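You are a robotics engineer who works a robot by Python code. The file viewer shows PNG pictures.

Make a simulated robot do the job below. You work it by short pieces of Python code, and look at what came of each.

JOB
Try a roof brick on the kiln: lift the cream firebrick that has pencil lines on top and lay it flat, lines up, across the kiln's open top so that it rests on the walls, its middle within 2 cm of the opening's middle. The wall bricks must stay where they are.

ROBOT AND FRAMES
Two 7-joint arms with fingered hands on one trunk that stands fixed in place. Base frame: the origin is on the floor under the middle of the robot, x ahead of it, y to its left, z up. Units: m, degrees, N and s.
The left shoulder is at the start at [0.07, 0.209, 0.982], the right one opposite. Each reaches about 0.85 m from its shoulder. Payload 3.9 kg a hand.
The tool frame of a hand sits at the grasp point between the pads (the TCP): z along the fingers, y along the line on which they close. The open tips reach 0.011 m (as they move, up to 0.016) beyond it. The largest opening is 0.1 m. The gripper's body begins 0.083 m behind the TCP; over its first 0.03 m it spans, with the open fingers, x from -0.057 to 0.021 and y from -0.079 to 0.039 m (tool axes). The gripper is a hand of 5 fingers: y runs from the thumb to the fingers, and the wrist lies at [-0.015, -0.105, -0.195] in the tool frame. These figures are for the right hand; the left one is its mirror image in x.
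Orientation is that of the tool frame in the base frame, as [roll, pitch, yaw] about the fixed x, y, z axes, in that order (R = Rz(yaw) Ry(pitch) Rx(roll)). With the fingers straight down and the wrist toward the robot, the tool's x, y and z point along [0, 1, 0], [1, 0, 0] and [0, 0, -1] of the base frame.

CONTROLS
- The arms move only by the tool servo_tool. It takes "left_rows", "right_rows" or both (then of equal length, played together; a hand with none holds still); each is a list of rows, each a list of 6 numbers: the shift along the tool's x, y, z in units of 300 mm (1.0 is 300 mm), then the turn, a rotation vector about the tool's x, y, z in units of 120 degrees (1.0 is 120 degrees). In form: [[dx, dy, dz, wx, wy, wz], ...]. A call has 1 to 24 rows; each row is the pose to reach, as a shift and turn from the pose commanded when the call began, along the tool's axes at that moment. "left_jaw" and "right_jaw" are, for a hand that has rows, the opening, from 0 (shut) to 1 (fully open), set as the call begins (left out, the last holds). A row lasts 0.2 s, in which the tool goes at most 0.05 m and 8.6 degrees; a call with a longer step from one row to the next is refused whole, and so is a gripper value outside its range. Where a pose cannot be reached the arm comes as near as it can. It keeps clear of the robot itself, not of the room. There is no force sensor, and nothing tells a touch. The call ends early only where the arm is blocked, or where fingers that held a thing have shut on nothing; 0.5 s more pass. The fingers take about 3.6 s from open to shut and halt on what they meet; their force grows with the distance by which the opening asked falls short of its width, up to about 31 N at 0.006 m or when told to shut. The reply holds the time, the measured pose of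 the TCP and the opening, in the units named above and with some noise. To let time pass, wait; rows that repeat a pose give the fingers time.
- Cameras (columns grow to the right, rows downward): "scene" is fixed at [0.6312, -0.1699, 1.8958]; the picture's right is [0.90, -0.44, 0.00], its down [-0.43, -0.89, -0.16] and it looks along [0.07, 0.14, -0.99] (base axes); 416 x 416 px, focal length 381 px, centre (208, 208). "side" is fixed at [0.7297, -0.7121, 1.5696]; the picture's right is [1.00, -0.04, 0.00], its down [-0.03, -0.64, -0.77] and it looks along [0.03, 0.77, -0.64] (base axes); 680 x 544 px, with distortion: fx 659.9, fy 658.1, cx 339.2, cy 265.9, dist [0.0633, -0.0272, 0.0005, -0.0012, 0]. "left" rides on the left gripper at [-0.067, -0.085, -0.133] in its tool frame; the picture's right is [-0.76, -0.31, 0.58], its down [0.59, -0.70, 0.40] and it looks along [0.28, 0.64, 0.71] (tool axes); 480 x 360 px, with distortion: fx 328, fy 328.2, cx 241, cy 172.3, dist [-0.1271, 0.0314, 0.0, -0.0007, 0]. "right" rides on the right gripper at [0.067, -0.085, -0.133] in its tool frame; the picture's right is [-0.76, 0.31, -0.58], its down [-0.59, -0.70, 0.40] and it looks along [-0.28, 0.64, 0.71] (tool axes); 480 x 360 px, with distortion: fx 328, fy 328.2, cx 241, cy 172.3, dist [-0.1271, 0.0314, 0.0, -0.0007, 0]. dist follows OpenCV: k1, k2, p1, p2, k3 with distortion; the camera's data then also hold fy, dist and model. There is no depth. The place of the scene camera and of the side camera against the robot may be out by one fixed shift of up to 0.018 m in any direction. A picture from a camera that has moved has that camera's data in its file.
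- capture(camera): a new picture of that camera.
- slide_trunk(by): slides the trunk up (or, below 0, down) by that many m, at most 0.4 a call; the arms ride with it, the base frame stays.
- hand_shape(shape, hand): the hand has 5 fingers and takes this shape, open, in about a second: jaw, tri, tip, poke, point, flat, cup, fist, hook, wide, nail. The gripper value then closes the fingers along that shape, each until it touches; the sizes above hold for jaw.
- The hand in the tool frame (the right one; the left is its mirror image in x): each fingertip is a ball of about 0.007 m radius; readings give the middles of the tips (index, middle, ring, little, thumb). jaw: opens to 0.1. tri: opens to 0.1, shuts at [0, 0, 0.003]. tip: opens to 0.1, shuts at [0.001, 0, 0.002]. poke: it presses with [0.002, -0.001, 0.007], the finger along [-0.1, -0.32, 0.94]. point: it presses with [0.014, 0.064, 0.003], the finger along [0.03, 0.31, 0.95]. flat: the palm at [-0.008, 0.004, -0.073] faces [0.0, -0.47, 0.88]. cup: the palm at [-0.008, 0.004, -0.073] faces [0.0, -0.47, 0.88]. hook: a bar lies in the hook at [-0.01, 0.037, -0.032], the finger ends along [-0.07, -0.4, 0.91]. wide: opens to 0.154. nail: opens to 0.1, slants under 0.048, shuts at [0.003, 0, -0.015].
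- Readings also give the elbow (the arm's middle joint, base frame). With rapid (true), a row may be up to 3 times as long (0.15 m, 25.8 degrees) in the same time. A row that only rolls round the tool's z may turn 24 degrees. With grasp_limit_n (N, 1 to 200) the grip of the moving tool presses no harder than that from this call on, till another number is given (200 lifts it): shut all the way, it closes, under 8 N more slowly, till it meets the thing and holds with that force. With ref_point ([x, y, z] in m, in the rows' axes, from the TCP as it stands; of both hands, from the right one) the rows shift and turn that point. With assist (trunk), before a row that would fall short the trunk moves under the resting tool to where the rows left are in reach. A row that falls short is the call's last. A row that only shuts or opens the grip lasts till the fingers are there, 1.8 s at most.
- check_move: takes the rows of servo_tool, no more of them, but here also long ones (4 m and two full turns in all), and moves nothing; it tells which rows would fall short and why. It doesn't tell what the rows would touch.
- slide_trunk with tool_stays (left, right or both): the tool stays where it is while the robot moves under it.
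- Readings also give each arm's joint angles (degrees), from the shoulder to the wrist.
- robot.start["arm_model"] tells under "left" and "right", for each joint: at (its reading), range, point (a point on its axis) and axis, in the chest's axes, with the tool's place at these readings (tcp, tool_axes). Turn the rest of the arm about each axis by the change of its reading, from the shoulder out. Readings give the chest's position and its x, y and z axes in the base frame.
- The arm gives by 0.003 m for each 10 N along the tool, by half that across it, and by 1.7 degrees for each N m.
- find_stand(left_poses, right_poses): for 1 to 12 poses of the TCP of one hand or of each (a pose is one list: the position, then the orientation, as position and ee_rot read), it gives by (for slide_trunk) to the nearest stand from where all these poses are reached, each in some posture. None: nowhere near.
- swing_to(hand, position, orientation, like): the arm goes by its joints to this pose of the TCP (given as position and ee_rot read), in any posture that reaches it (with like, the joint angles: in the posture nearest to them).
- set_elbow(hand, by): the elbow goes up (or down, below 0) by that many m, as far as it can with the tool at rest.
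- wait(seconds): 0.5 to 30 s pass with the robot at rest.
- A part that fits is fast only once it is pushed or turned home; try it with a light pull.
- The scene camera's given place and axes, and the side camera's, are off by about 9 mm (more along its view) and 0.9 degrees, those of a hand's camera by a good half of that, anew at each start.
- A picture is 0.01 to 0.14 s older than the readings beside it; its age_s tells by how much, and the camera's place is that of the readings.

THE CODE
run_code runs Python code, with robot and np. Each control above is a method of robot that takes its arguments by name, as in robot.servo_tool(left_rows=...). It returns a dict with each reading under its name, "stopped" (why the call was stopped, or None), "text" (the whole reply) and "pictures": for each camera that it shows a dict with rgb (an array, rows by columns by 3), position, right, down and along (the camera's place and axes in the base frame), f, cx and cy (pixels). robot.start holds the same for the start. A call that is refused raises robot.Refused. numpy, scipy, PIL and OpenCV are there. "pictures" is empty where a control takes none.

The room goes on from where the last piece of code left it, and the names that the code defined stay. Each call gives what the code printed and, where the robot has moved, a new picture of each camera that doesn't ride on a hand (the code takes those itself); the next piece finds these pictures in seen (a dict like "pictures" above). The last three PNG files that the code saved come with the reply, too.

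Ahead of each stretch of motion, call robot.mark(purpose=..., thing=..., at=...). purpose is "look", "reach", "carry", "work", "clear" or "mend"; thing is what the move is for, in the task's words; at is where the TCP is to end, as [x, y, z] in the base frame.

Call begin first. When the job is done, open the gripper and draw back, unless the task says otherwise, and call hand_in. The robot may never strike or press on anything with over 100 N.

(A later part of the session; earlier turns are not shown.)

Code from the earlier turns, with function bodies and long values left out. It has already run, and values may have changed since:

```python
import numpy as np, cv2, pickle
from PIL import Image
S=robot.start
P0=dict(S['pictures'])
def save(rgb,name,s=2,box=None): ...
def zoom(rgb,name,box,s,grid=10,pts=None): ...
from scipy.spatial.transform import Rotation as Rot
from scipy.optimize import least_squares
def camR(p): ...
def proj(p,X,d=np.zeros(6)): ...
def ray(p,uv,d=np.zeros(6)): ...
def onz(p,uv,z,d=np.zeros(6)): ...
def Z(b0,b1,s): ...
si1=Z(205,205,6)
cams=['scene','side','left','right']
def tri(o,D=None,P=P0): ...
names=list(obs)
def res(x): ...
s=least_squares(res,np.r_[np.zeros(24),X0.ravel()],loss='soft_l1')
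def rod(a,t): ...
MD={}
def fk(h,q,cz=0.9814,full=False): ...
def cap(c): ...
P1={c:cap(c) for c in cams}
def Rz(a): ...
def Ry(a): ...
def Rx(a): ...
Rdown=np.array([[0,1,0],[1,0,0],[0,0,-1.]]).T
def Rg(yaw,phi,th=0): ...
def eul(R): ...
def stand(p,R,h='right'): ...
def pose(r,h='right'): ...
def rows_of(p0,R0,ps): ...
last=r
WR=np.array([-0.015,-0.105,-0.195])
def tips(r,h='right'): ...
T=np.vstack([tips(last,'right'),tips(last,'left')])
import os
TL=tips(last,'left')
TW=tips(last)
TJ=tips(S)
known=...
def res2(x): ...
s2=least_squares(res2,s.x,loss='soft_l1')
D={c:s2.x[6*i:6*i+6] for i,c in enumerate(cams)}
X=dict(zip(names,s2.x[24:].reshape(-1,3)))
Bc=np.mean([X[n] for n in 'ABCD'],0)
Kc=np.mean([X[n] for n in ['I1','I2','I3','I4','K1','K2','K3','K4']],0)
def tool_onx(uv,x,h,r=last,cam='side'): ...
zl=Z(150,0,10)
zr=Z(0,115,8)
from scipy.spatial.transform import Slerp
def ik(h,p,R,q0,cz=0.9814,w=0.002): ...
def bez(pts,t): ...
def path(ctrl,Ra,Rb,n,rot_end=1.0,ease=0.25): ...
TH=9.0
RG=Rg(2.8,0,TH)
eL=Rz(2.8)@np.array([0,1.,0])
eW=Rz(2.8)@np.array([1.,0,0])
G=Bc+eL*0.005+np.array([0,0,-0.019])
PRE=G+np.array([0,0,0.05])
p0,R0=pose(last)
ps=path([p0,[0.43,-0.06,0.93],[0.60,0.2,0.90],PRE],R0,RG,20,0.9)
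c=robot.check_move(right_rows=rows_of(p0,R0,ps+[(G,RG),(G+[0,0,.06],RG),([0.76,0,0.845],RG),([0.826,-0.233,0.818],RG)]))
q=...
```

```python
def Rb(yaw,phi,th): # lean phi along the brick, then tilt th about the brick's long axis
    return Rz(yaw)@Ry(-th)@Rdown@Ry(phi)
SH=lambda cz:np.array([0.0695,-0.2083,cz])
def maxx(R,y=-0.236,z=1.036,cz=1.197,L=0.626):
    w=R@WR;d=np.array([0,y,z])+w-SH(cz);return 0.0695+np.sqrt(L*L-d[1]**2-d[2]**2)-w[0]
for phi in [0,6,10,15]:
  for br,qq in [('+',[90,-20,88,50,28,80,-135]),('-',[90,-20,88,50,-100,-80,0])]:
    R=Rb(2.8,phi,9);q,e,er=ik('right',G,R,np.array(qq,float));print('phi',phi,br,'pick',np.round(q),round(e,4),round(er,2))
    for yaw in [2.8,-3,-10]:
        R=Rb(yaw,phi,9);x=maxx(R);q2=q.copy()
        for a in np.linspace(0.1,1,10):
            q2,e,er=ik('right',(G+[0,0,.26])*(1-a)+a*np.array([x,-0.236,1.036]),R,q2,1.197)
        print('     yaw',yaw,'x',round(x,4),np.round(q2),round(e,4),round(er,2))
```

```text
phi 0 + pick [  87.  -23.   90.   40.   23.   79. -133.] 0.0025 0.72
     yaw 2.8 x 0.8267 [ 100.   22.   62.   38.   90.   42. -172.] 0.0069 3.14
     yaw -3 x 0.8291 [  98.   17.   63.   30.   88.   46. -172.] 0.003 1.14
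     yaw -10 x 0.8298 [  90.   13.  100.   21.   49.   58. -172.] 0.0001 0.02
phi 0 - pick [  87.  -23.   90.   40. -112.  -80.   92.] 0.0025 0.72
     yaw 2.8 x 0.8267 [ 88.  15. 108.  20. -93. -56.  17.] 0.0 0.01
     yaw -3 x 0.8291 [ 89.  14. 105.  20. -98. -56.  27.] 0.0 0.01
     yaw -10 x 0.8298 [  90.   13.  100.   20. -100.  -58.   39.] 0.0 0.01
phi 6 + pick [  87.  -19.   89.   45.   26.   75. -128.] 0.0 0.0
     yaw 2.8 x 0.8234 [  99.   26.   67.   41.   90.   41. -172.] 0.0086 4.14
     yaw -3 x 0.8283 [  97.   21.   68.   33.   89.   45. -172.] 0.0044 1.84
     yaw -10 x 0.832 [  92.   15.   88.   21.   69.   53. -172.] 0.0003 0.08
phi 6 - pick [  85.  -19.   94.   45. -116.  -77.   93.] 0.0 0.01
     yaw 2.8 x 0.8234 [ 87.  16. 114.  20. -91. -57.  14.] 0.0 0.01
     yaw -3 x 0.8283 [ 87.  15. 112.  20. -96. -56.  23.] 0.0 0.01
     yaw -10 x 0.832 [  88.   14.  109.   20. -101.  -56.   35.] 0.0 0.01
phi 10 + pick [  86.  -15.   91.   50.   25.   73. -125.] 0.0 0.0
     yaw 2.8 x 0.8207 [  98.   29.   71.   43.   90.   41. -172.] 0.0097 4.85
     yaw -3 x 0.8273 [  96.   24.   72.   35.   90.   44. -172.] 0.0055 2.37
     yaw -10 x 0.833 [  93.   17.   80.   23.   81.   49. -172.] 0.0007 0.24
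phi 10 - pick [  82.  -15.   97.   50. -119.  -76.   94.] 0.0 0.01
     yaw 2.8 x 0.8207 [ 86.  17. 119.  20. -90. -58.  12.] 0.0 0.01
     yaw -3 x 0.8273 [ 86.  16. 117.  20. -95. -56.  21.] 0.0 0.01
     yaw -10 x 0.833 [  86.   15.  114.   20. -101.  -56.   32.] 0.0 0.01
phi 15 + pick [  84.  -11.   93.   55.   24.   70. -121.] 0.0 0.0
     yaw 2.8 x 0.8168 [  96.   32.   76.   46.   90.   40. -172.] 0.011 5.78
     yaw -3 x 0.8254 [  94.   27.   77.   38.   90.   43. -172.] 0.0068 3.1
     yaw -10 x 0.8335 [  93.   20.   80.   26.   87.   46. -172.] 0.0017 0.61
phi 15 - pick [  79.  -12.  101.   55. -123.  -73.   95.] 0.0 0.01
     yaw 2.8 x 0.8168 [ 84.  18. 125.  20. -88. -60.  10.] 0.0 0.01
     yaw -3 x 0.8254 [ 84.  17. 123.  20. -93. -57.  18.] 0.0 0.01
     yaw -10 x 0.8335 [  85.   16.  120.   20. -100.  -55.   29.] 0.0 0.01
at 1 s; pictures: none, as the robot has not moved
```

```python
PHI=6.;RG=Rb(2.8,PHI,TH)
HP=np.vstack([np.array(last['right_fingertips']),[[0.067,-0.085,-0.133],[-0.015,-0.105,-0.195],[0.012,0.03,-0.08],[-0.046,0.017,-0.08],[-0.015,-0.04,-0.12]]])
pl,Rl=pose(last,'left');HL=np.vstack([np.array(last['left_fingertips']),HP[5:]*[-1,1,1]])@Rl.T+pl
def boxd(P,lo,hi): return np.linalg.norm(np.maximum(0,np.maximum(np.array(lo)-P,P-np.array(hi))),axis=-1).min()
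qs=np.array(last['right_joint angles'])
def sim(qe,verbose=False):
    dk=[];dl=[];dt=[];P=[]
    for a in np.linspace(0,1,21):
        p,R=fk('right',qs*(1-a)+a*qe);H=HP@R.T+p;P.append(p)
        dk.append(boxd(H,[0.67,-0.7,0],[1.2,-0.08,0.99]));dl.append(np.linalg.norm(H[:,None]-HL[None],axis=2).min());dt.append(boxd(H,[0.55,0.07,0],[1.2,1.5,0.805]))
        if verbose: print(round(a,2),p,np.round(eul(R)),round(dk[-1],3),round(dl[-1],3),round(dt[-1],3))
    P=np.array(P);d=P[-1]-P[0];d/=np.linalg.norm(d);dev=np.linalg.norm(np.cross(P-P[0],d),axis=1).max()
    return np.round([min(dk),min(dl),min(dt),dev,np.linalg.norm(np.diff(P,axis=0),axis=1).sum()],3)
for tgt in [[0.63,0.23,0.87],[0.58,0.18,0.89],[0.52,0.12,0.90],[0.48,0.06,0.93],[0.45,0.0,0.95]]:
    for q3 in [60,80,100]:
        qe,e,er=ik('right',np.array(tgt),RG,np.array([85+(95-q3)*0.8,-10,q3,60,-116,-77,93.]))
        print(tgt,np.round(qe),round(e,4),sim(qe))
```

```text
[0.63, 0.23, 0.87] [105. -15.  79.  53. -90. -76.  96.] 0.0 [0.258 0.015 0.064 0.333 1.047]
[0.63, 0.23, 0.87] [  98.  -14.   91.   53. -100.  -83.   96.] 0.0 [0.258 0.015 0.064 0.337 1.065]
[0.63, 0.23, 0.87] [  90.  -15.  103.   53. -111.  -89.   94.] 0.0 [0.258 0.011 0.064 0.344 1.086]
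[0.58, 0.18, 0.89] [115.  -0.  76.  79. -86. -79. 109.] 0.0 [0.213 0.023 0.101 0.307 0.995]
[0.58, 0.18, 0.89] [103.   1.  89.  79. -94. -90. 109.] 0.0 [0.213 0.011 0.101 0.308 1.012]
[0.58, 0.18, 0.89] [  90.   -0.  103.   79. -103. -102.  107.] 0.0 [0.213 0.022 0.101 0.311 1.036]
[0.52, 0.12, 0.9] [125.  13.  73. 103. -83. -79. 118.] 0.0 [0.171 0.024 0.112 0.291 0.966]
[0.52, 0.12, 0.9] [112.  15.  85. 103. -88. -93. 119.] 0.0 [0.171 0.017 0.107 0.29  0.984]
[0.52, 0.12, 0.9] [  96.   15.   99.  103.  -93. -108.  119.] 0.0 [0.171 0.038 0.103 0.291 1.012]
[0.48, 0.06, 0.93] [134.  25.  72. 117. -78. -80. 118.] 0.0 [0.15  0.025 0.14  0.282 0.939]
[0.48, 0.06, 0.93] [119.  28.  85. 117. -81. -94. 120.] 0.0 [0.15  0.014 0.135 0.283 0.961]
[0.48, 0.06, 0.93] [ 105.   28.   98.  117.  -83. -108.  122.] 0.0 [0.15  0.023 0.13  0.286 0.991]
[0.45, 0.0, 0.95] [140.  39.  72. 128. -74. -81. 114.] 0.0 [0.151 0.028 0.171 0.269 0.916]
[0.45, 0.0, 0.95] [124.  41.  86. 128. -75. -96. 118.] 0.0 [0.151 0.028 0.166 0.274 0.943]
[0.45, 0.0, 0.95] [ 108.   40.  101.  128.  -76. -109.  121.] 0.0 [0.151 0.037 0.162 0.282 0.975]
at 1 s; pictures: none, as the robot has not moved
```

```python
qe,e,er=ik('right',np.array([0.52,0.12,0.90]),RG,np.array([97,-10,80,60,-116,-77,93.]))
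print(sim(qe,True))
for tgt in [[0.45,-0.15,1.0],[0.5,-0.15,1.05],[0.407,-0.147,1.188],[0.45,-0.25,1.05],[0.45,-0.1,0.9]]:
    for q3 in [60,80,100]:
        qe,e,er=ik('right',np.array(tgt),RG,np.array([85+(95-q3)*0.8,30,q3,100,-80,-77,93.]))
        print(tgt,np.round(qe),round(e,4),sim(qe))
```

```text
0.0 [ 0.4062 -0.1459  1.1871] [-180.    0.   90.] 0.278 0.28 0.456
0.05 [ 0.4627 -0.1439  1.2043] [167.  -3.  83.] 0.278 0.248 0.475
0.1 [ 0.5101 -0.1344  1.2299] [155.  -8.  79.] 0.3 0.221 0.458
0.15 [ 0.5461 -0.115   1.2598] [142. -14.  81.] 0.301 0.199 0.452
0.2 [ 0.5695 -0.0851  1.2892] [131. -19.  88.] 0.296 0.179 0.454
0.25 [ 0.5796 -0.0456  1.3132] [120. -22.  98.] 0.303 0.163 0.457
0.3 [0.5773 0.0006 1.3275] [112. -24. 110.] 0.318 0.143 0.458
0.35 [0.5641 0.0498 1.3291] [107. -23. 123.] 0.335 0.109 0.453
0.4 [0.5427 0.0976 1.3167] [106. -22. 135.] 0.351 0.095 0.441
0.45 [0.5163 0.1401 1.2908] [108. -22. 146.] 0.364 0.058 0.421
0.5 [0.4881 0.1741 1.2532] [114. -23. 154.] 0.368 0.039 0.395
0.55 [0.4615 0.1978 1.2069] [123. -25. 159.] 0.356 0.056 0.367
0.6 [0.4392 0.2108 1.1554] [133. -28. 160.] 0.346 0.017 0.34
0.65 [0.4234 0.2137 1.1023] [145. -30. 157.] 0.337 0.053 0.315
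0.7 [0.4155 0.2084 1.0507] [158. -31. 151.] 0.322 0.107 0.276
0.75 [0.4161 0.1968 1.0034] [170. -29. 142.] 0.305 0.137 0.219
0.8 [0.4251 0.1813 0.9628] [179. -24. 132.] 0.285 0.167 0.169
0.85 [0.4418 0.1642 0.9308] [-177.  -18.  122.] 0.264 0.193 0.131
0.9 [0.4647 0.1474 0.909 ] [-177.  -12.  113.] 0.236 0.21 0.11
0.95 [0.4917 0.1323 0.8985] [179.  -7. 103.] 0.201 0.211 0.107
1.0 [0.52 0.12 0.9 ] [171.  -6.  94.] 0.171 0.208 0.119
[0.171 0.017 0.107 0.29  0.984]
[0.45, -0.15, 1.0] [139.  70.  78. 131. -65. -91.  89.] 0.0 [0.145 0.113 0.278 0.177 0.863]
[0.45, -0.15, 1.0] [121.  71.  97. 131. -65. -98.  92.] 0.0 [0.145 0.11  0.273 0.189 0.885]
[0.45, -0.15, 1.0] [ 104.   69.  115.  131.  -65. -106.   95.] 0.0 [0.145 0.112 0.268 0.202 0.911]
[0.5, -0.15, 1.05] [140.  61.  78. 116. -61. -91.  82.] 0.0 [0.124 0.095 0.323 0.226 0.851]
[0.5, -0.15, 1.05] [ 123.   61.   96.  116.  -63. -100.   86.] 0.0 [0.124 0.089 0.315 0.228 0.879]
[0.5, -0.15, 1.05] [ 109.   60.  113.  116.  -64. -109.   90.] 0.0 [0.124 0.091 0.308 0.232 0.911]
[0.407, -0.147, 1.188] [ 158.   54.   82.  104.  -34. -112.   88.] 0.0 [0.278 0.143 0.445 0.316 0.898]
[0.407, -0.147, 1.188] [ 147.   54.   96.  104.  -35. -120.   95.] 0.0 [0.278 0.155 0.44  0.324 0.93 ]
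[0.407, -0.147, 1.188] [ 137.   53.  107.  104.  -35. -128.  100.] 0.0 [0.278 0.165 0.434 0.331 0.959]
[0.45, -0.25, 1.05] [ 140.   81.   83.  122.  -54. -101.   73.] 0.0 [0.164 0.174 0.379 0.194 0.857]
[0.45, -0.25, 1.05] [ 122.   81.  103.  122.  -55. -104.   75.] 0.0 [0.164 0.171 0.375 0.187 0.87 ]
[0.45, -0.25, 1.05] [ 104.   80.  122.  122.  -55. -108.   77.] 0.0 [0.164 0.17  0.371 0.18  0.884]
[0.45, -0.1, 0.9] [131.  64.  70. 140. -86. -82. 104.] 0.0 [0.141 0.086 0.167 0.207 0.886]
[0.45, -0.1, 0.9] [112.  66.  88. 140. -86. -91. 104.] 0.0 [0.141 0.08  0.163 0.216 0.906]
[0.45, -0.1, 0.9] [ 94.  65. 106. 140. -86. -99. 105.] 0.0 [0.141 0.072 0.16  0.228 0.928]
at 1 s; pictures: none, as the robot has not moved
```

```python
def sim2(qa,qe,verbose=False):
    dk=[];dl=[];dt=[];P=[];RR=[]
    for a in np.linspace(0,1,21):
        p,R=fk('right',qa*(1-a)+a*qe);H=HP@R.T+p;P.append(p);RR.append(R)
        dk.append(min(boxd(H,[0.67,-0.7,0],[1.2,-0.08,0.99]),boxd(H,[0.55,-0.8,0],[1.2,-0.02,0.79])));dl.append(np.linalg.norm(H[:,None]-HL[None],axis=2).min());dt.append(boxd(H,[0.55,0.07,0],[1.2,1.5,0.805]))
        if verbose: print(round(a,2),p,np.round(eul(R)),round(dk[-1],3),round(dl[-1],3),round(dt[-1],3))
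    P=np.array(P);d=P[-1]-P[0];d/=np.linalg.norm(d);dev=np.linalg.norm(np.cross(P-P[0],d),axis=1).max()
    rot=sum(Rot.from_matrix(a.T@b).magnitude() for a,b in zip(RR[:-1],RR[1:]))
    return np.round([min(dk),min(dl),min(dt),dev,np.linalg.norm(np.diff(P,axis=0),axis=1).sum(),rot],3)
SP=G+np.array([-0.005,-0.005,0.085])
qe,e,er=ik('right',SP,RG,np.array([105,-15,72,50,-90,-70,96.]));print(qe,e)
out=[]
for M in [[0.45,-0.03,1.0],[0.48,0.05,1.0],[0.5,0.1,1.0],[0.48,0.05,0.95],[0.5,0.12,0.95],[0.53,0.16,0.95],[0.52,0.1,0.92]]:
  for yaw in [0,20,40,55]:
    for th in [0,15,30]:
        RM=Rb(yaw,0,th);q=qs.copy()
        for p,R in path([p0,M],R0,RM,6,ease=.01): q,e,er=ik('right',p,R,q)
        m=sim2(q,qe);L=np.linalg.norm(M-p0)+m[4];rot=m[5]+Rot.from_matrix(R0.T@RM).magnitude()
        out.append((L+0.1*rot,M,yaw,th,np.round(q),m,round(L,3),round(rot,2),round(e,4)))
for o in sorted(out,key=lambda o:o[0])[:20]: print(o)
```

```text
[106.6777 -18.0753  75.4666  47.8875 -86.0079 -73.0947  94.1743] 1.145552343770003e-06
(np.float64(1.0832971896005121), [0.48, 0.05, 0.95], 40, 30, array([ 127.,   48.,   71.,  131.,   40.,   45., -118.]), array([0.179, 0.099, 0.063, 0.141, 0.455, 2.244]), np.float64(0.772), np.float64(3.11), np.float64(0.0))
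(np.float64(1.0852337681456277), [0.45, -0.03, 1.0], 40, 30, array([ 141.,   67.,   68.,  138.,   65.,   44., -142.]), array([0.178, 0.052, 0.063, 0.153, 0.539, 2.342]), np.float64(0.764), np.float64(3.21), np.float64(0.0))
(np.float64(1.0873274954285614), [0.48, 0.05, 0.95], 55, 30, array([ 124.,   52.,   71.,  126.,   68.,   27., -147.]), array([0.171, 0.107, 0.063, 0.118, 0.437, 2.247]), np.float64(0.754), np.float64(3.33), np.float64(0.0))
(np.float64(1.101243267204742), [0.48, 0.05, 1.0], 40, 30, array([ 133.,   48.,   73.,  128.,   53.,   45., -126.]), array([0.195, 0.046, 0.063, 0.156, 0.5  , 2.329]), np.float64(0.781), np.float64(3.2), np.float64(0.0))
(np.float64(1.1081361159549785), [0.52, 0.1, 0.92], 55, 30, array([ 115.,   40.,   73.,  115.,   56.,   25., -138.]), array([0.134, 0.136, 0.057, 0.126, 0.398, 2.204]), np.float64(0.779), np.float64(3.29), np.float64(0.0))
(np.float64(1.1149058101269291), [0.52, 0.1, 0.92], 40, 30, array([ 119.,   36.,   72.,  120.,   31.,   45., -112.]), array([0.149, 0.13 , 0.063, 0.148, 0.425, 2.219]), np.float64(0.806), np.float64(3.09), np.float64(0.0))
(np.float64(1.1226138801975338), [0.5, 0.12, 0.95], 55, 30, array([ 119.,   37.,   76.,  116.,   57.,   29., -135.]), array([0.175, 0.11 , 0.063, 0.134, 0.421, 2.239]), np.float64(0.79), np.float64(3.32), np.float64(0.0))
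(np.float64(1.1245735730327913), [0.48, 0.05, 1.0], 55, 30, array([ 127.,   51.,   75.,  122.,   82.,   31., -158.]), array([0.202, 0.053, 0.063, 0.139, 0.496, 2.385]), np.float64(0.777), np.float64(3.47), np.float64(0.0))
(np.float64(1.1328469798233012), [0.5, 0.1, 1.0], 40, 30, array([ 130.,   36.,   75.,  119.,   50.,   46., -122.]), array([0.219, 0.058, 0.063, 0.163, 0.489, 2.334]), np.float64(0.813), np.float64(3.2), np.float64(0.0))
(np.float64(1.1373835743694845), [0.5, 0.12, 0.95], 40, 30, array([ 124.,   32.,   74.,  120.,   36.,   48., -112.]), array([0.19 , 0.105, 0.063, 0.161, 0.454, 2.274]), np.float64(0.823), np.float64(3.14), np.float64(0.0))
(np.float64(1.137464073973677), [0.45, -0.03, 1.0], 55, 30, array([ 132.,   70.,   73.,  133.,   90.,   36., -172.]), array([0.175, 0.064, 0.063, 0.15 , 0.557, 2.467]), np.float64(0.782), np.float64(3.55), np.float64(0.003))
(np.float64(1.1399221525768712), [0.45, -0.03, 1.0], 20, 30, array([ 148.,   56.,   67.,  141.,   45.,   67., -117.]), array([0.171, 0.016, 0.063, 0.193, 0.599, 2.528]), np.float64(0.824), np.float64(3.16), np.float64(0.0))
(np.float64(1.1419772856513506), [0.5, 0.1, 1.0], 55, 30, array([ 124.,   40.,   77.,  115.,   75.,   31., -150.]), array([0.209, 0.061, 0.063, 0.142, 0.474, 2.358]), np.float64(0.798), np.float64(3.44), np.float64(0.0))
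(np.float64(1.158896382744568), [0.53, 0.16, 0.95], 55, 30, array([ 116.,   28.,   76.,  106.,   59.,   28., -137.]), array([0.183, 0.108, 0.063, 0.139, 0.418, 2.253]), np.float64(0.825), np.float64(3.34), np.float64(0.0))
(np.float64(1.1679660769165188), [0.53, 0.16, 0.95], 40, 30, array([ 121.,   23.,   74.,  110.,   37.,   46., -113.]), array([0.198, 0.107, 0.063, 0.162, 0.447, 2.271]), np.float64(0.854), np.float64(3.14), np.float64(0.0))
(np.float64(1.1727855740317557), [0.48, 0.05, 0.95], 20, 30, array([ 138.,   34.,   67.,  132.,   31.,   70., -100.]), array([0.17 , 0.088, 0.063, 0.197, 0.545, 2.478]), np.float64(0.862), np.float64(3.11), np.float64(0.0))
(np.float64(1.1764316516359856), [0.48, 0.05, 1.0], 20, 30, array([ 142.,   35.,   70.,  129.,   42.,   68., -107.]), array([0.186, 0.037, 0.063, 0.207, 0.578, 2.54 ]), np.float64(0.859), np.float64(3.17), np.float64(0.0))
(np.float64(1.18643440209914), [0.48, 0.05, 0.95], 40, 15, array([ 132.,   41.,   71.,  121.,   70.,   51., -141.]), array([0.176, 0.062, 0.063, 0.178, 0.545, 2.498]), np.float64(0.862), np.float64(3.24), np.float64(0.0))
(np.float64(1.2030941945581728), [0.52, 0.1, 0.92], 20, 30, array([130.,  22.,  66., 120.,  26.,  69., -96.]), array([0.17 , 0.121, 0.063, 0.2  , 0.515, 2.44 ]), np.float64(0.896), np.float64(3.07), np.float64(0.0))
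(np.float64(1.205543022625557), [0.52, 0.1, 0.92], 40, 15, array([ 125.,   29.,   71.,  110.,   65.,   48., -137.]), array([0.165, 0.095, 0.063, 0.175, 0.506, 2.438]), np.float64(0.887), np.float64(3.18), np.float64(0.0))
at 1 s; pictures: none, as the robot has not moved
```

```python
def steps(p0,R0,ps):
    P=[(p0,R0)]+ps
    return max(np.linalg.norm(np.array(a[0])-b[0]) for a,b in zip(P[:-1],P[1:])),max(np.degrees(Rot.from_matrix(a[1].T@b[1]).magnitude()) for a,b in zip(P[:-1],P[1:]))
M=np.array([0.48,0.06,0.935]);RM=Rb(45,0,30)
ps=path([p0,M],R0,RM,10);print(steps(p0,R0,ps))
c=robot.check_move(right_rows=rows_of(p0,R0,ps));print(c['text'])
def show(r):
    for k in r:
        if k.startswith('right') or k in('stopped','time','chest position','trunk travel left (down, up)'): print(k,r[k])
if 'would fall short: row' not in c['text']:
    robot.mark(purpose="reach",thing="cream firebrick with pencil lines",at=[float(v) for v in G])
    last=robot.servo_tool(right_rows=rows_of(p0,R0,ps),right_jaw=0.85);show(last)
    qm=np.array(last['right_joint angles']);print(sim2(qm,qe,True))
    P2={c:cap(c) for c in cams}
    zoom(P2['side']['rgb'],'a.png',(0,100,260,360),4,pts=proj(P2['side'],tips(last),D['side']))
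    save(np.hstack([P2['left']['rgb'],P2['right']['rgb']]),'c.png',1.8)
```

```text
(np.float64(0.04401621812978441), np.float64(7.07662343509573))
every row is in reach
right fingertips at the last pose, as now bent (base frame): [[0.519, 0.108, 0.993], [0.532, 0.098, 0.987], [0.543, 0.084, 0.99], [0.544, 0.059, 1.008], [0.424, 0.003, 0.904]]
stopped None
time 3.4
right_position [0.479, 0.0601, 0.9342]
right_ee_rot [149.8, 0.0, 135.0]
right_finger_gap 0.1311
right_shape wide
right_fingertips [[0.006, 0.0707, -0.0103], [-0.0115, 0.0713, -0.0056], [-0.0276, 0.0728, -0.0092], [-0.0445, 0.0682, -0.0319], [0.0003, -0.0739, -0.0038]]
right_joint angles [117.8, 48.9, 76.1, 130.4, 39.1, 42.1, -123.8]
right_elbow [0.261, -0.4102, 1.071]
right joints allow a turn about the tool's z of [360.0, -20.0]
trunk travel left (down, up) [-0.624, 0.216]
chest position [-0.0005, 0.0003, 0.9816]
0.0 [0.4777 0.0615 0.9334] [150.  -0. 135.] 0.171 0.222 0.173
0.05 [0.4936 0.0864 0.9547] [144.  -3. 136.] 0.174 0.189 0.16
0.1 [0.5039 0.1109 0.9734] [140.  -7. 139.] 0.186 0.161 0.157
0.15 [0.5091 0.1347 0.9885] [136. -10. 143.] 0.201 0.138 0.16
0.2 [0.5101 0.1573 0.9991] [134. -12. 147.] 0.218 0.122 0.165
0.25 [0.5079 0.1785 1.0048] [132. -14. 151.] 0.233 0.115 0.169
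0.3 [0.5039 0.1978 1.0054] [132. -16. 155.] 0.246 0.118 0.171
0.35 [0.4991 0.2149 1.0011] [134. -18. 159.] 0.243 0.122 0.171
0.4 [0.4948 0.2297 0.9922] [137. -20. 161.] 0.239 0.126 0.168
0.45 [0.4919 0.2419 0.9795] [141. -21. 162.] 0.238 0.137 0.163
0.5 [0.4912 0.2516 0.964 ] [146. -23. 161.] 0.238 0.151 0.156
0.55 [0.4934 0.2587 0.9465] [152. -24. 159.] 0.241 0.169 0.148
0.6 [0.4988 0.2635 0.9283] [158. -25. 155.] 0.245 0.187 0.139
0.65 [0.5075 0.2661 0.9103] [164. -24. 150.] 0.252 0.182 0.128
0.7 [0.5195 0.2667 0.8936] [170. -23. 143.] 0.253 0.174 0.106
0.75 [0.5345 0.2654 0.8792] [175. -20. 136.] 0.251 0.167 0.087
0.8 [0.552  0.2626 0.868 ] [178. -17. 128.] 0.25 0.161 0.074
0.85 [0.5716 0.2583 0.8608] [179. -13. 120.] 0.251 0.156 0.067
0.9 [0.5923 0.2528 0.8582] [178. -10. 111.] 0.253 0.153 0.066
0.95 [0.6134 0.2462 0.8609] [175.  -7. 103.] 0.256 0.152 0.064
1.0 [0.6338 0.2387 0.8693] [171.  -6.  94.] 0.246 0.152 0.063
[0.171 0.115 0.063 0.136 0.446 2.272]
at 3 s; pictures: scene, side, a.png, c.png
```

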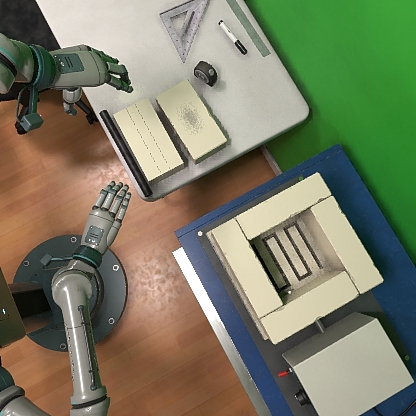

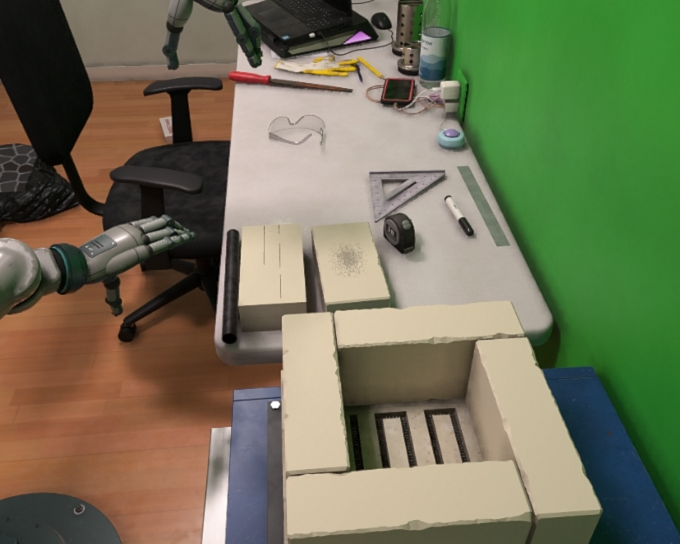

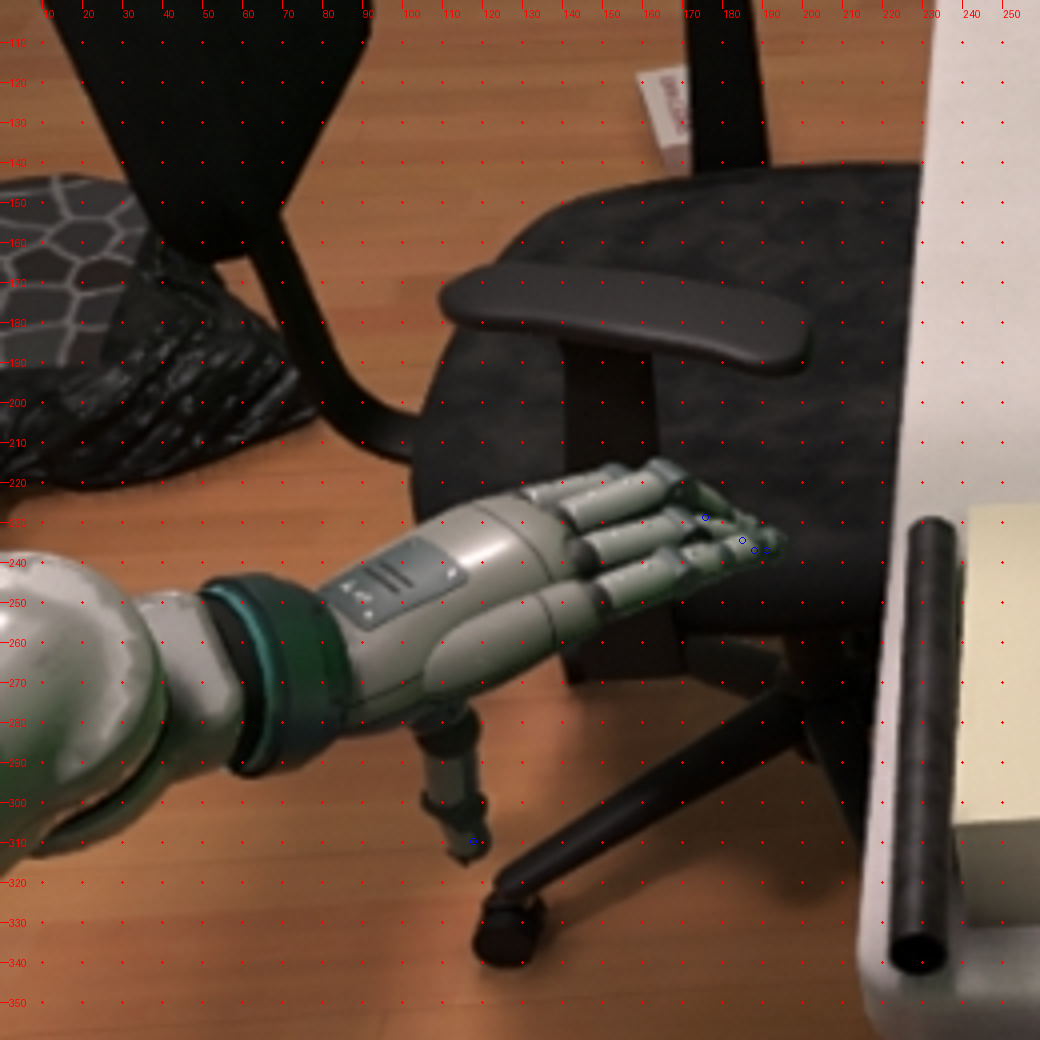

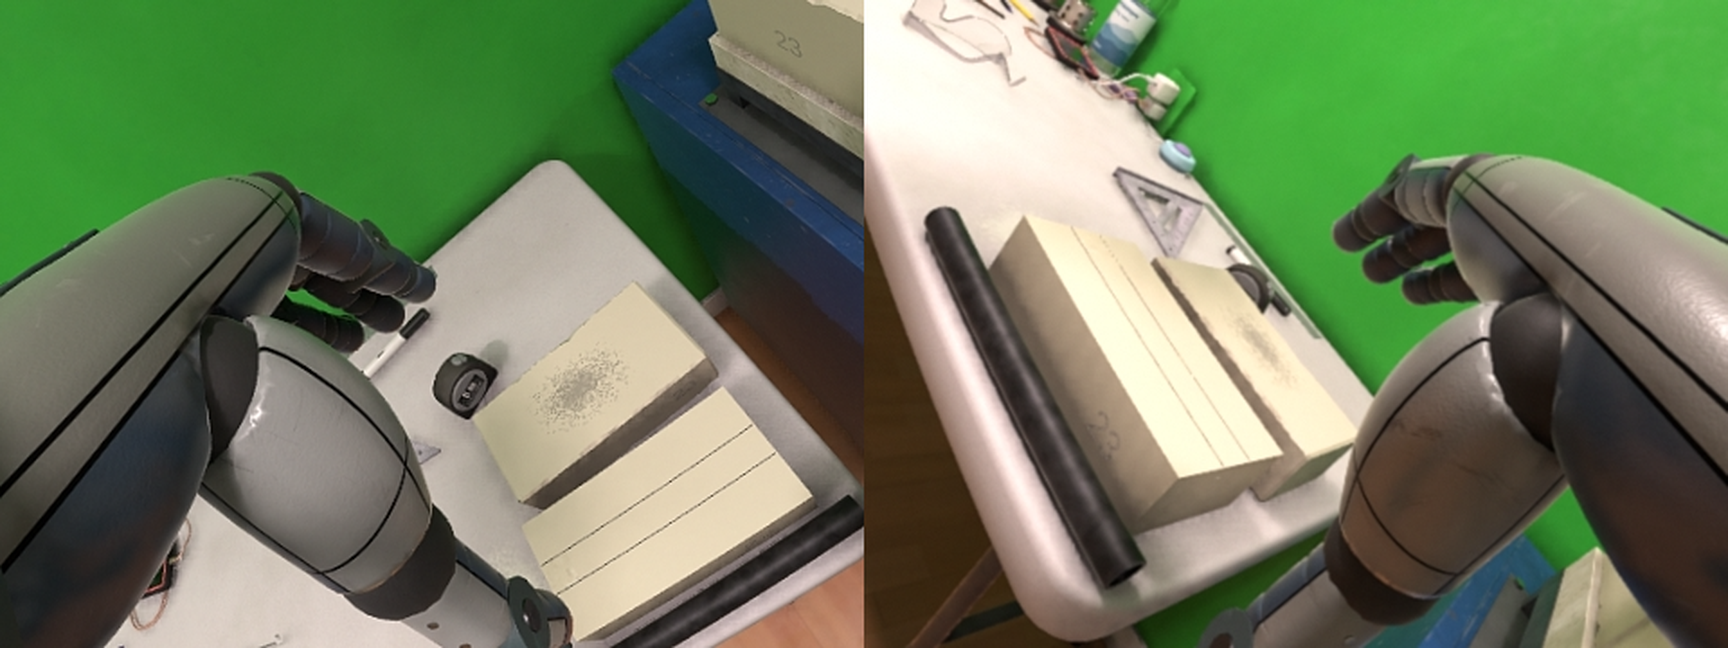

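```python
r2=last
zoom(P2['right']['rgb'],'a.png',(20,100,290,340),5,pts=proj(P2['right'],np.array([X[n] for n in ['A','B','C','D','Ab','A2','B2','D2','A2b','pipe1']]),D['right']))
zoom(P2['scene']['rgb'],'b.png',(60,165,160,275),9,pts=proj(P2['scene'],tips(last),D['scene']))
```

```text
at 3 s; pictures: a.png, b.png
```

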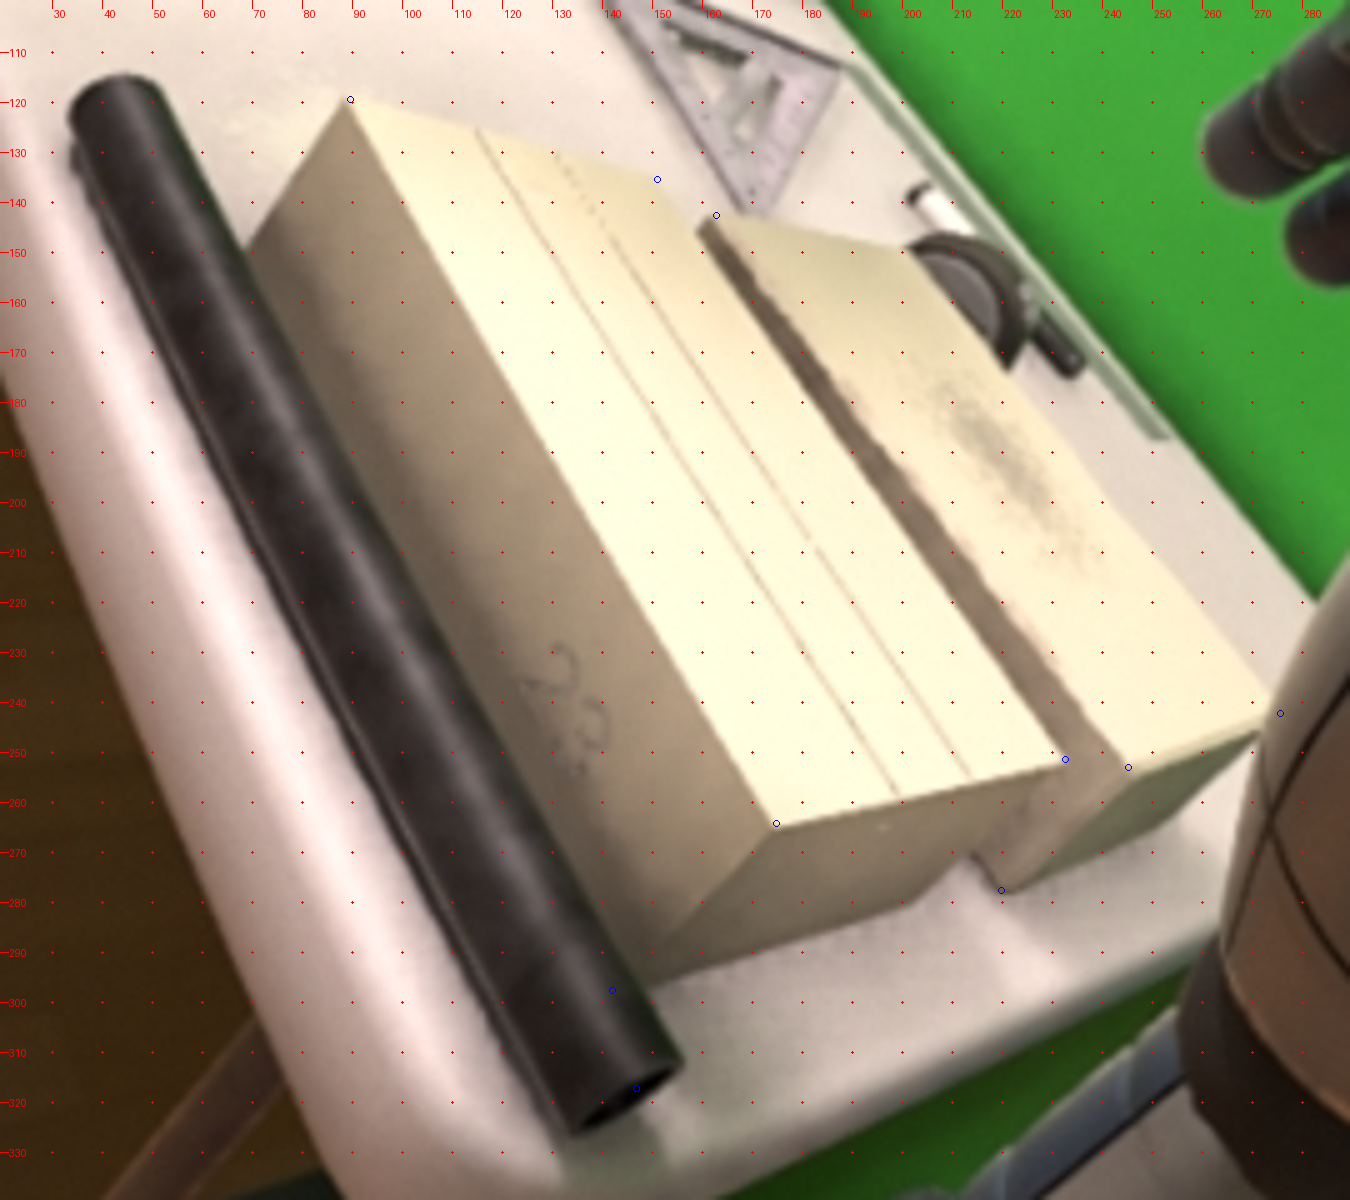

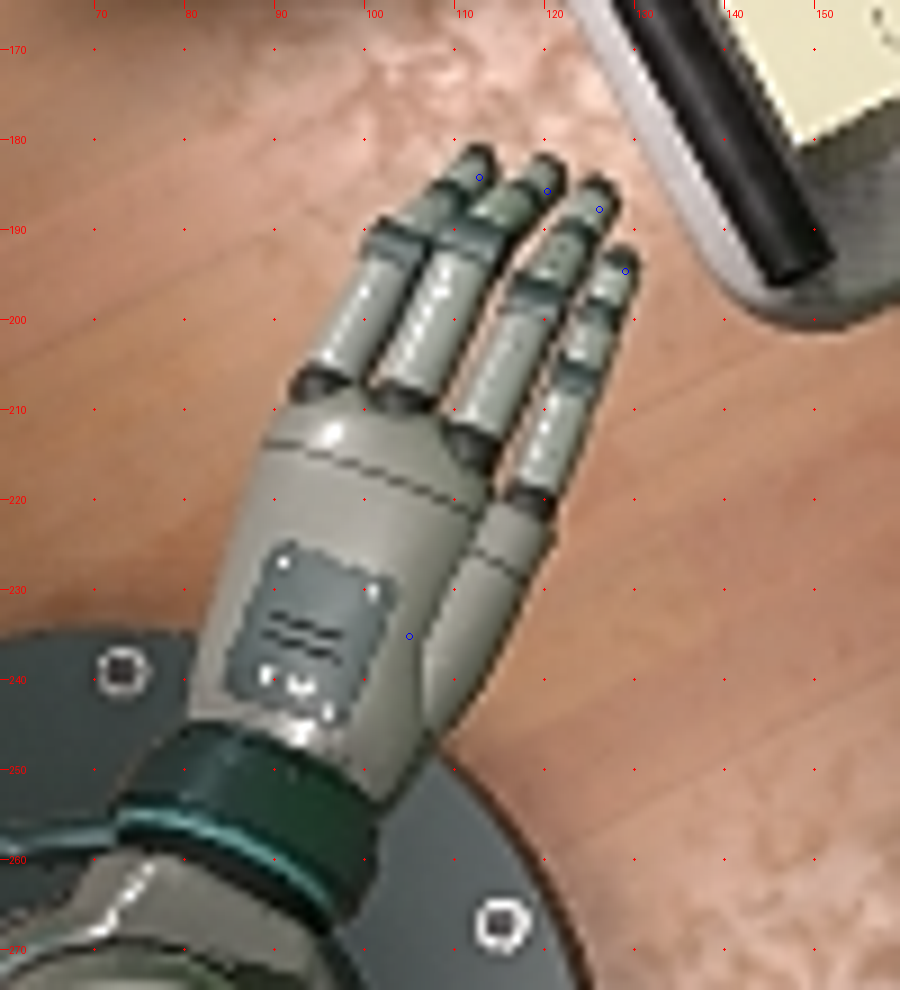

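```python
SP=G+np.array([-0.002,-0.002,0.075])
qe,e,er=ik('right',SP,RG,np.array([102,-18,76,48,-90,-73,94.]));print(qe,e,sim2(qm,qe))
last=robot.swing_to(hand='right',position=[float(v) for v in SP],orientation=[float(v) for v in eul(RG)],like=[float(v) for v in qe]);show(last)
P3={c:cap(c) for c in cams};r3=last
KP=['A','B','C','D','Ab','A2','B2','C2','D2','A2b','pipe1']
zoom(P3['side']['rgb'],'a.png',(130,130,400,370),4.5,pts=proj(P3['side'],tips(last),D['side']))
zoom(P3['right']['rgb'],'b.png',(0,0,480,360),3,grid=20,pts=proj(P3['right'],np.vstack([[X[n] for n in KP],tips(last)]),D['right']))
zoom(P3['left']['rgb'],'c.png',(240,130,480,360),5,pts=proj(P3['left'],np.vstack([[X[n] for n in KP],tips(last)]),D['left']))
```

```text
[103.8514 -18.9238  77.5284  45.9403 -89.3139 -73.509   93.6026] 6.282669125509821e-07 [0.171 0.115 0.053 0.139 0.453 2.277]
stopped None
time 8.0
right_position [0.6377, 0.2417, 0.8597]
right_ee_rot [171.0, -6.3, 93.6]
right_finger_gap 0.1311
right_shape wide
right_fingertips [[0.006, 0.0707, -0.0103], [-0.0115, 0.0713, -0.0056], [-0.0276, 0.0728, -0.0092], [-0.0445, 0.0682, -0.0319], [0.0003, -0.0739, -0.0038]]
right_joint angles [100.9, -18.3, 82.7, 46.1, -94.1, -76.2, 93.7]
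right_elbow [0.3299, -0.0892, 1.0291]
trunk travel left (down, up) [-0.624, 0.216]
chest position [-0.0005, 0.0004, 0.9814]
at 8 s; pictures: scene, side, a.png, b.png, c.png
```

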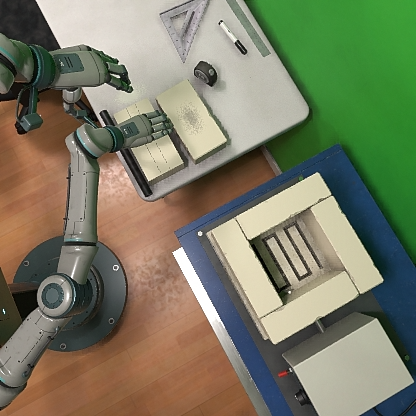

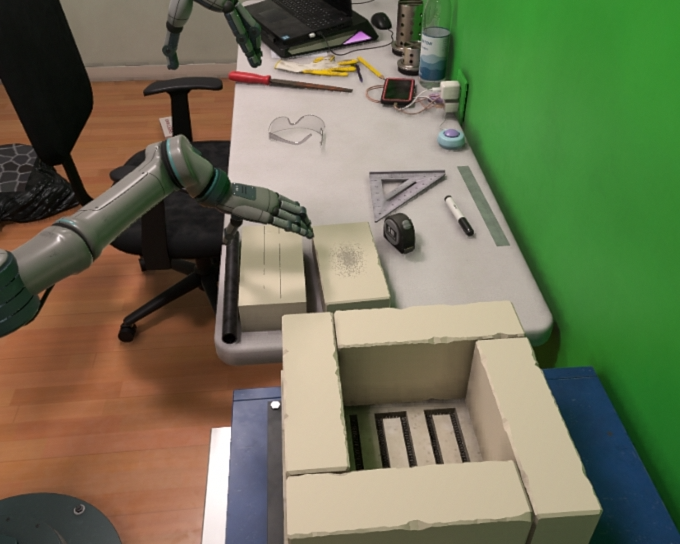

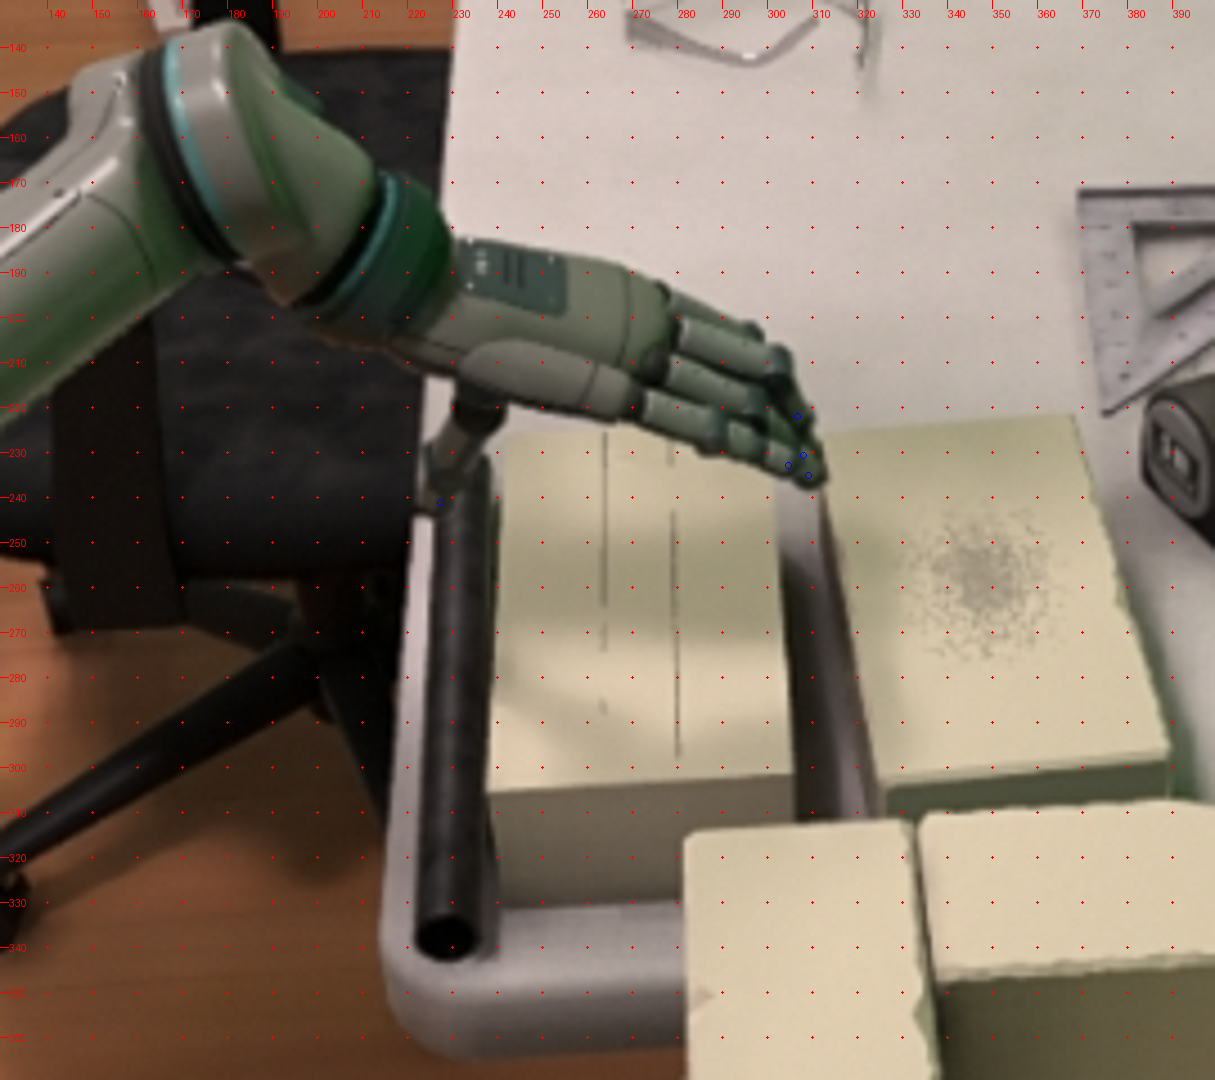

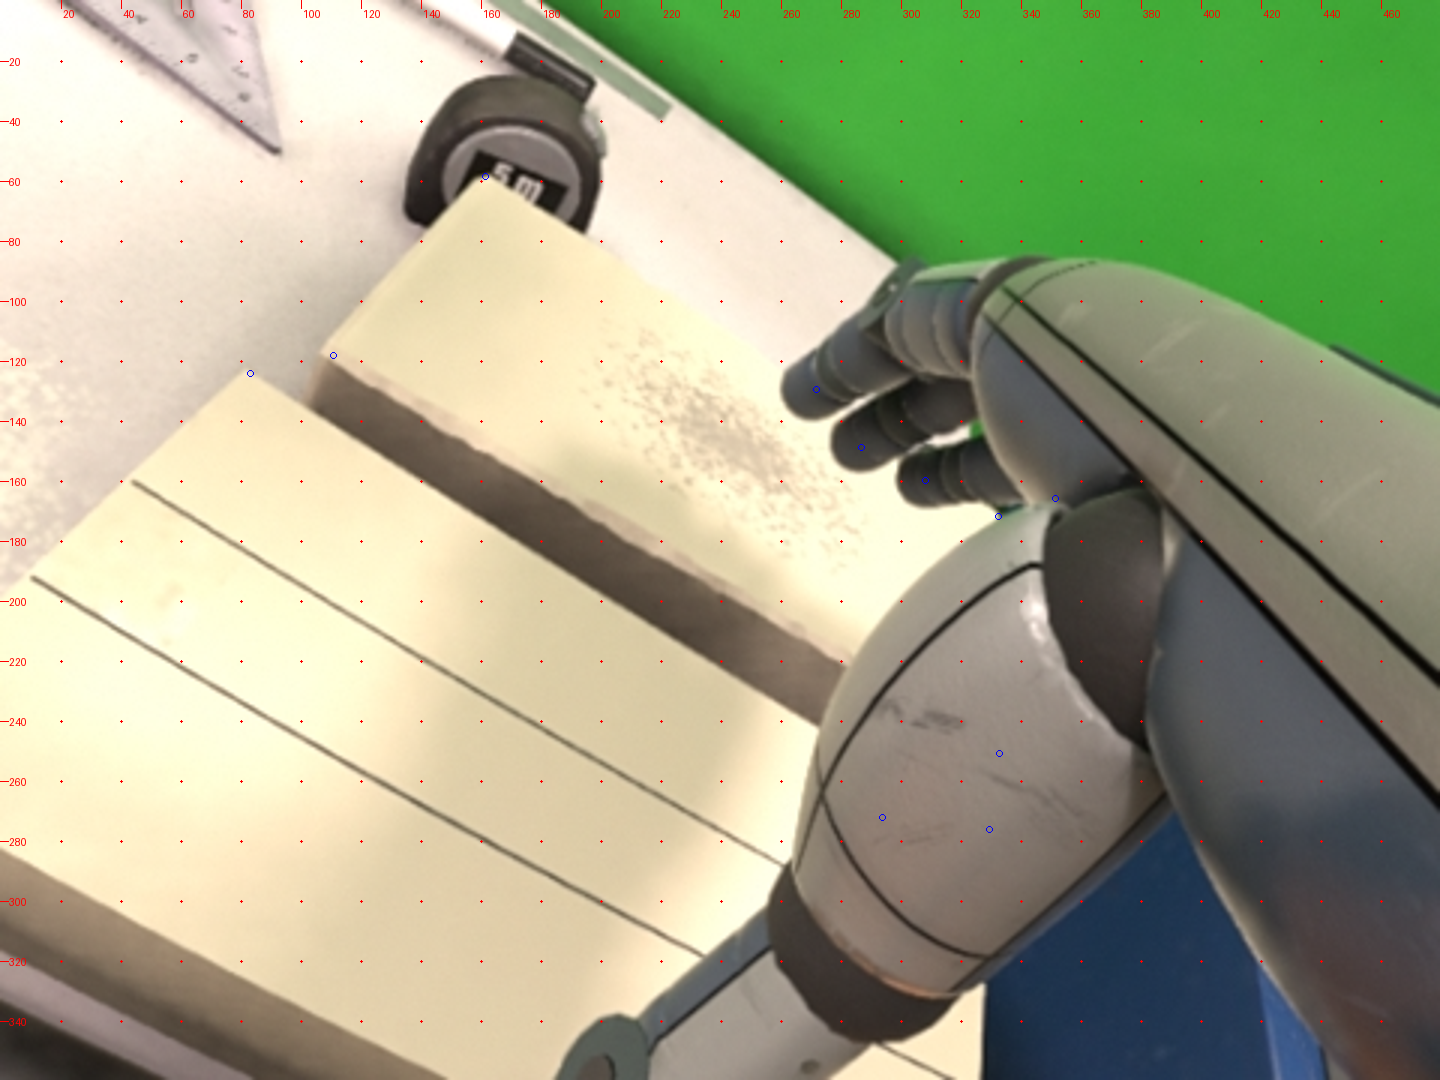

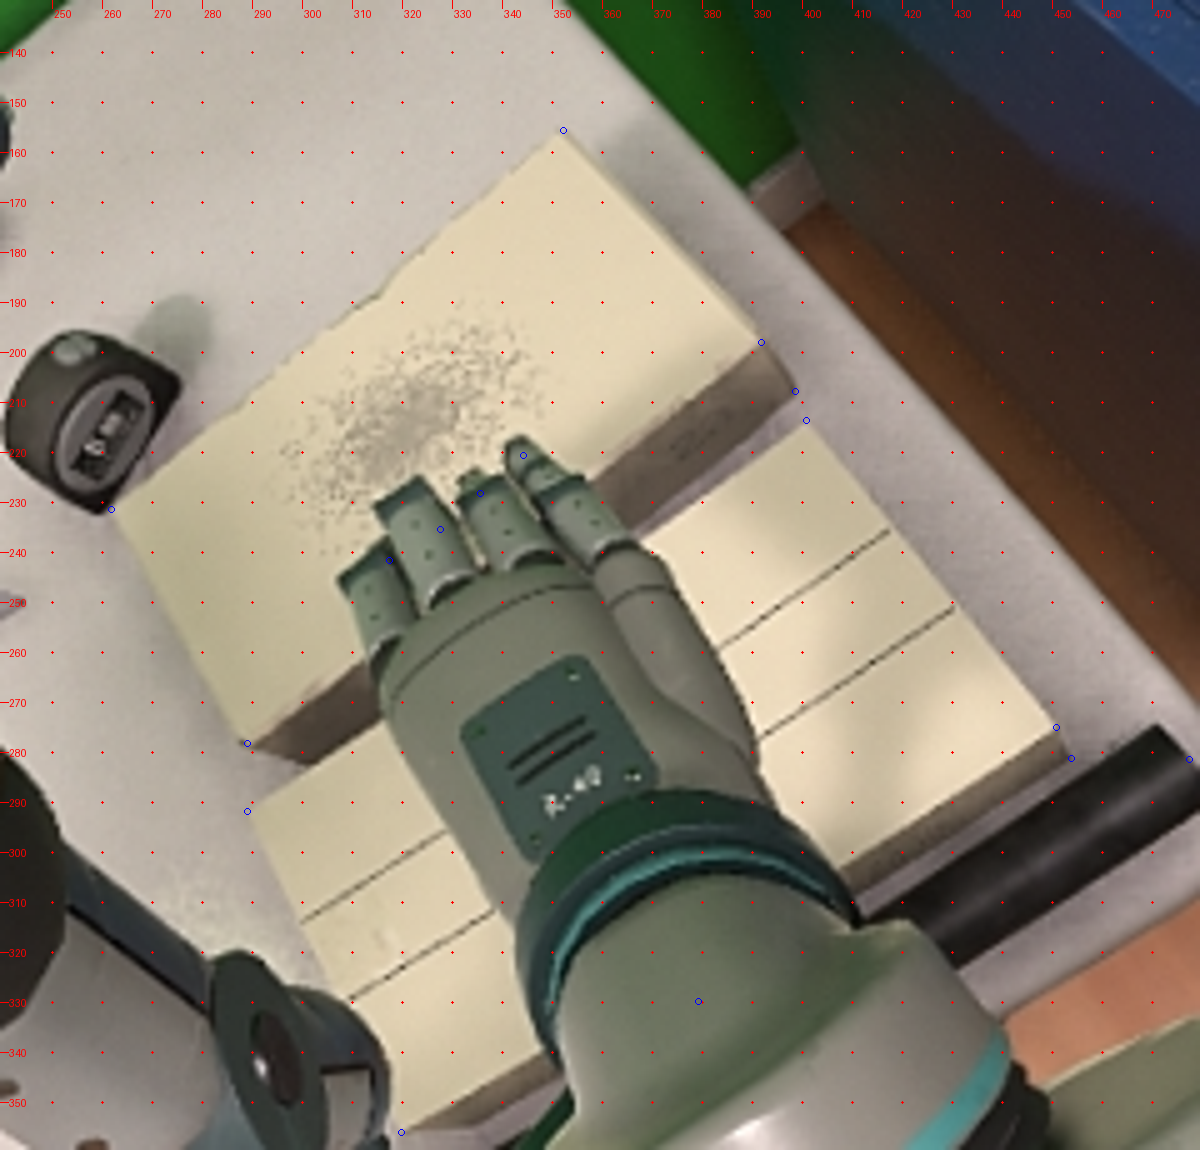

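```python
RB=Rz(2.8);Bt=Bc-[0,0,0.0005]
def inB(P): return (np.array(P)-Bt)@RB
z3=Z(0,0,3)
for nm,uv,z in [('far edge',(820,727),.803),('far edge',(310,402),.803),('near edge',(0,850),.803),('near edge',(447,1078),.803),('other',(840,678),.799),('other',(600,530),.799),('other',(340,368),.799)]:
    print(nm,inB(onz(P3['right'],z3(*uv),z,D['right'])))
for uv in [(167,180),(155,480),(146,798),(120,480),(195,480)]: print('pipe',inB(onz(P0['side'],si1(*uv),.7535,D['side'])))
G=Bt+eL*0.004+eW*0.0005+np.array([0,0,-0.0205])
T=np.array(last['right_fingertips']);TJt=np.array(S['right_fingertips'])
print('open',inB(G+T@RG.T),sep='\n')
Tc=T*0.45+TJt*0.55;print('shut',inB(G+Tc@RG.T),sep='\n')
p0,R0=pose(last)
ps=[(G+[0,0,h],RG) for h in [0.06,0.035,0.015,0.005,0]]
RP=Rb(1,PHI,TH);print(maxx(RP))
ps2=ps+[(G+[0,0,h],RG) for h in [0.02,0.05]]+path([G+[0,0,.05],[0.76,0.05,0.84],[0.825,-0.234,0.835]],RG,RP,15)+[(np.array([0.825,-0.234,0.815]),RP)]
print(robot.check_move(right_rows=rows_of(p0,R0,ps2))['text'])
```

```text
far edge [ 0.0578 -0.0536  0.0002]
far edge [0.0596 0.0998 0.0002]
near edge [-0.0585  0.0875  0.0002]
near edge [-0.0582  0.0048  0.0002]
other [ 0.0815 -0.0593 -0.0038]
other [ 0.0801  0.0222 -0.0038]
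other [ 0.0787  0.1014 -0.0038]
pipe [-0.0823  0.1565 -0.0493]
pipe [-0.08   -0.0009 -0.0493]
pipe [-0.0768 -0.1396 -0.0493]
pipe [-0.0908  0.0001 -0.0493]
pipe [-0.0677 -0.002  -0.0493]
open
[[ 0.0686  0.0089  0.0013]
 [ 0.0702 -0.008  -0.005 ]
 [ 0.0714 -0.0244 -0.0029]
 [ 0.0636 -0.0436  0.0169]
 [-0.0731  0.0039 -0.0283]]
shut
[[ 0.061   0.0097 -0.0053]
 [ 0.0629 -0.0069 -0.0112]
 [ 0.0635 -0.024  -0.0091]
 [ 0.056  -0.0424  0.0099]
 [-0.0643  0.0041 -0.0305]]
0.8251178895685861
every row is in reach
right fingertips at the last pose, as now bent (base frame): [[0.894, -0.227, 0.84], [0.896, -0.244, 0.834], [0.897, -0.261, 0.836], [0.889, -0.279, 0.856], [0.752, -0.236, 0.81]]
at 8 s; pictures: scene, side
```

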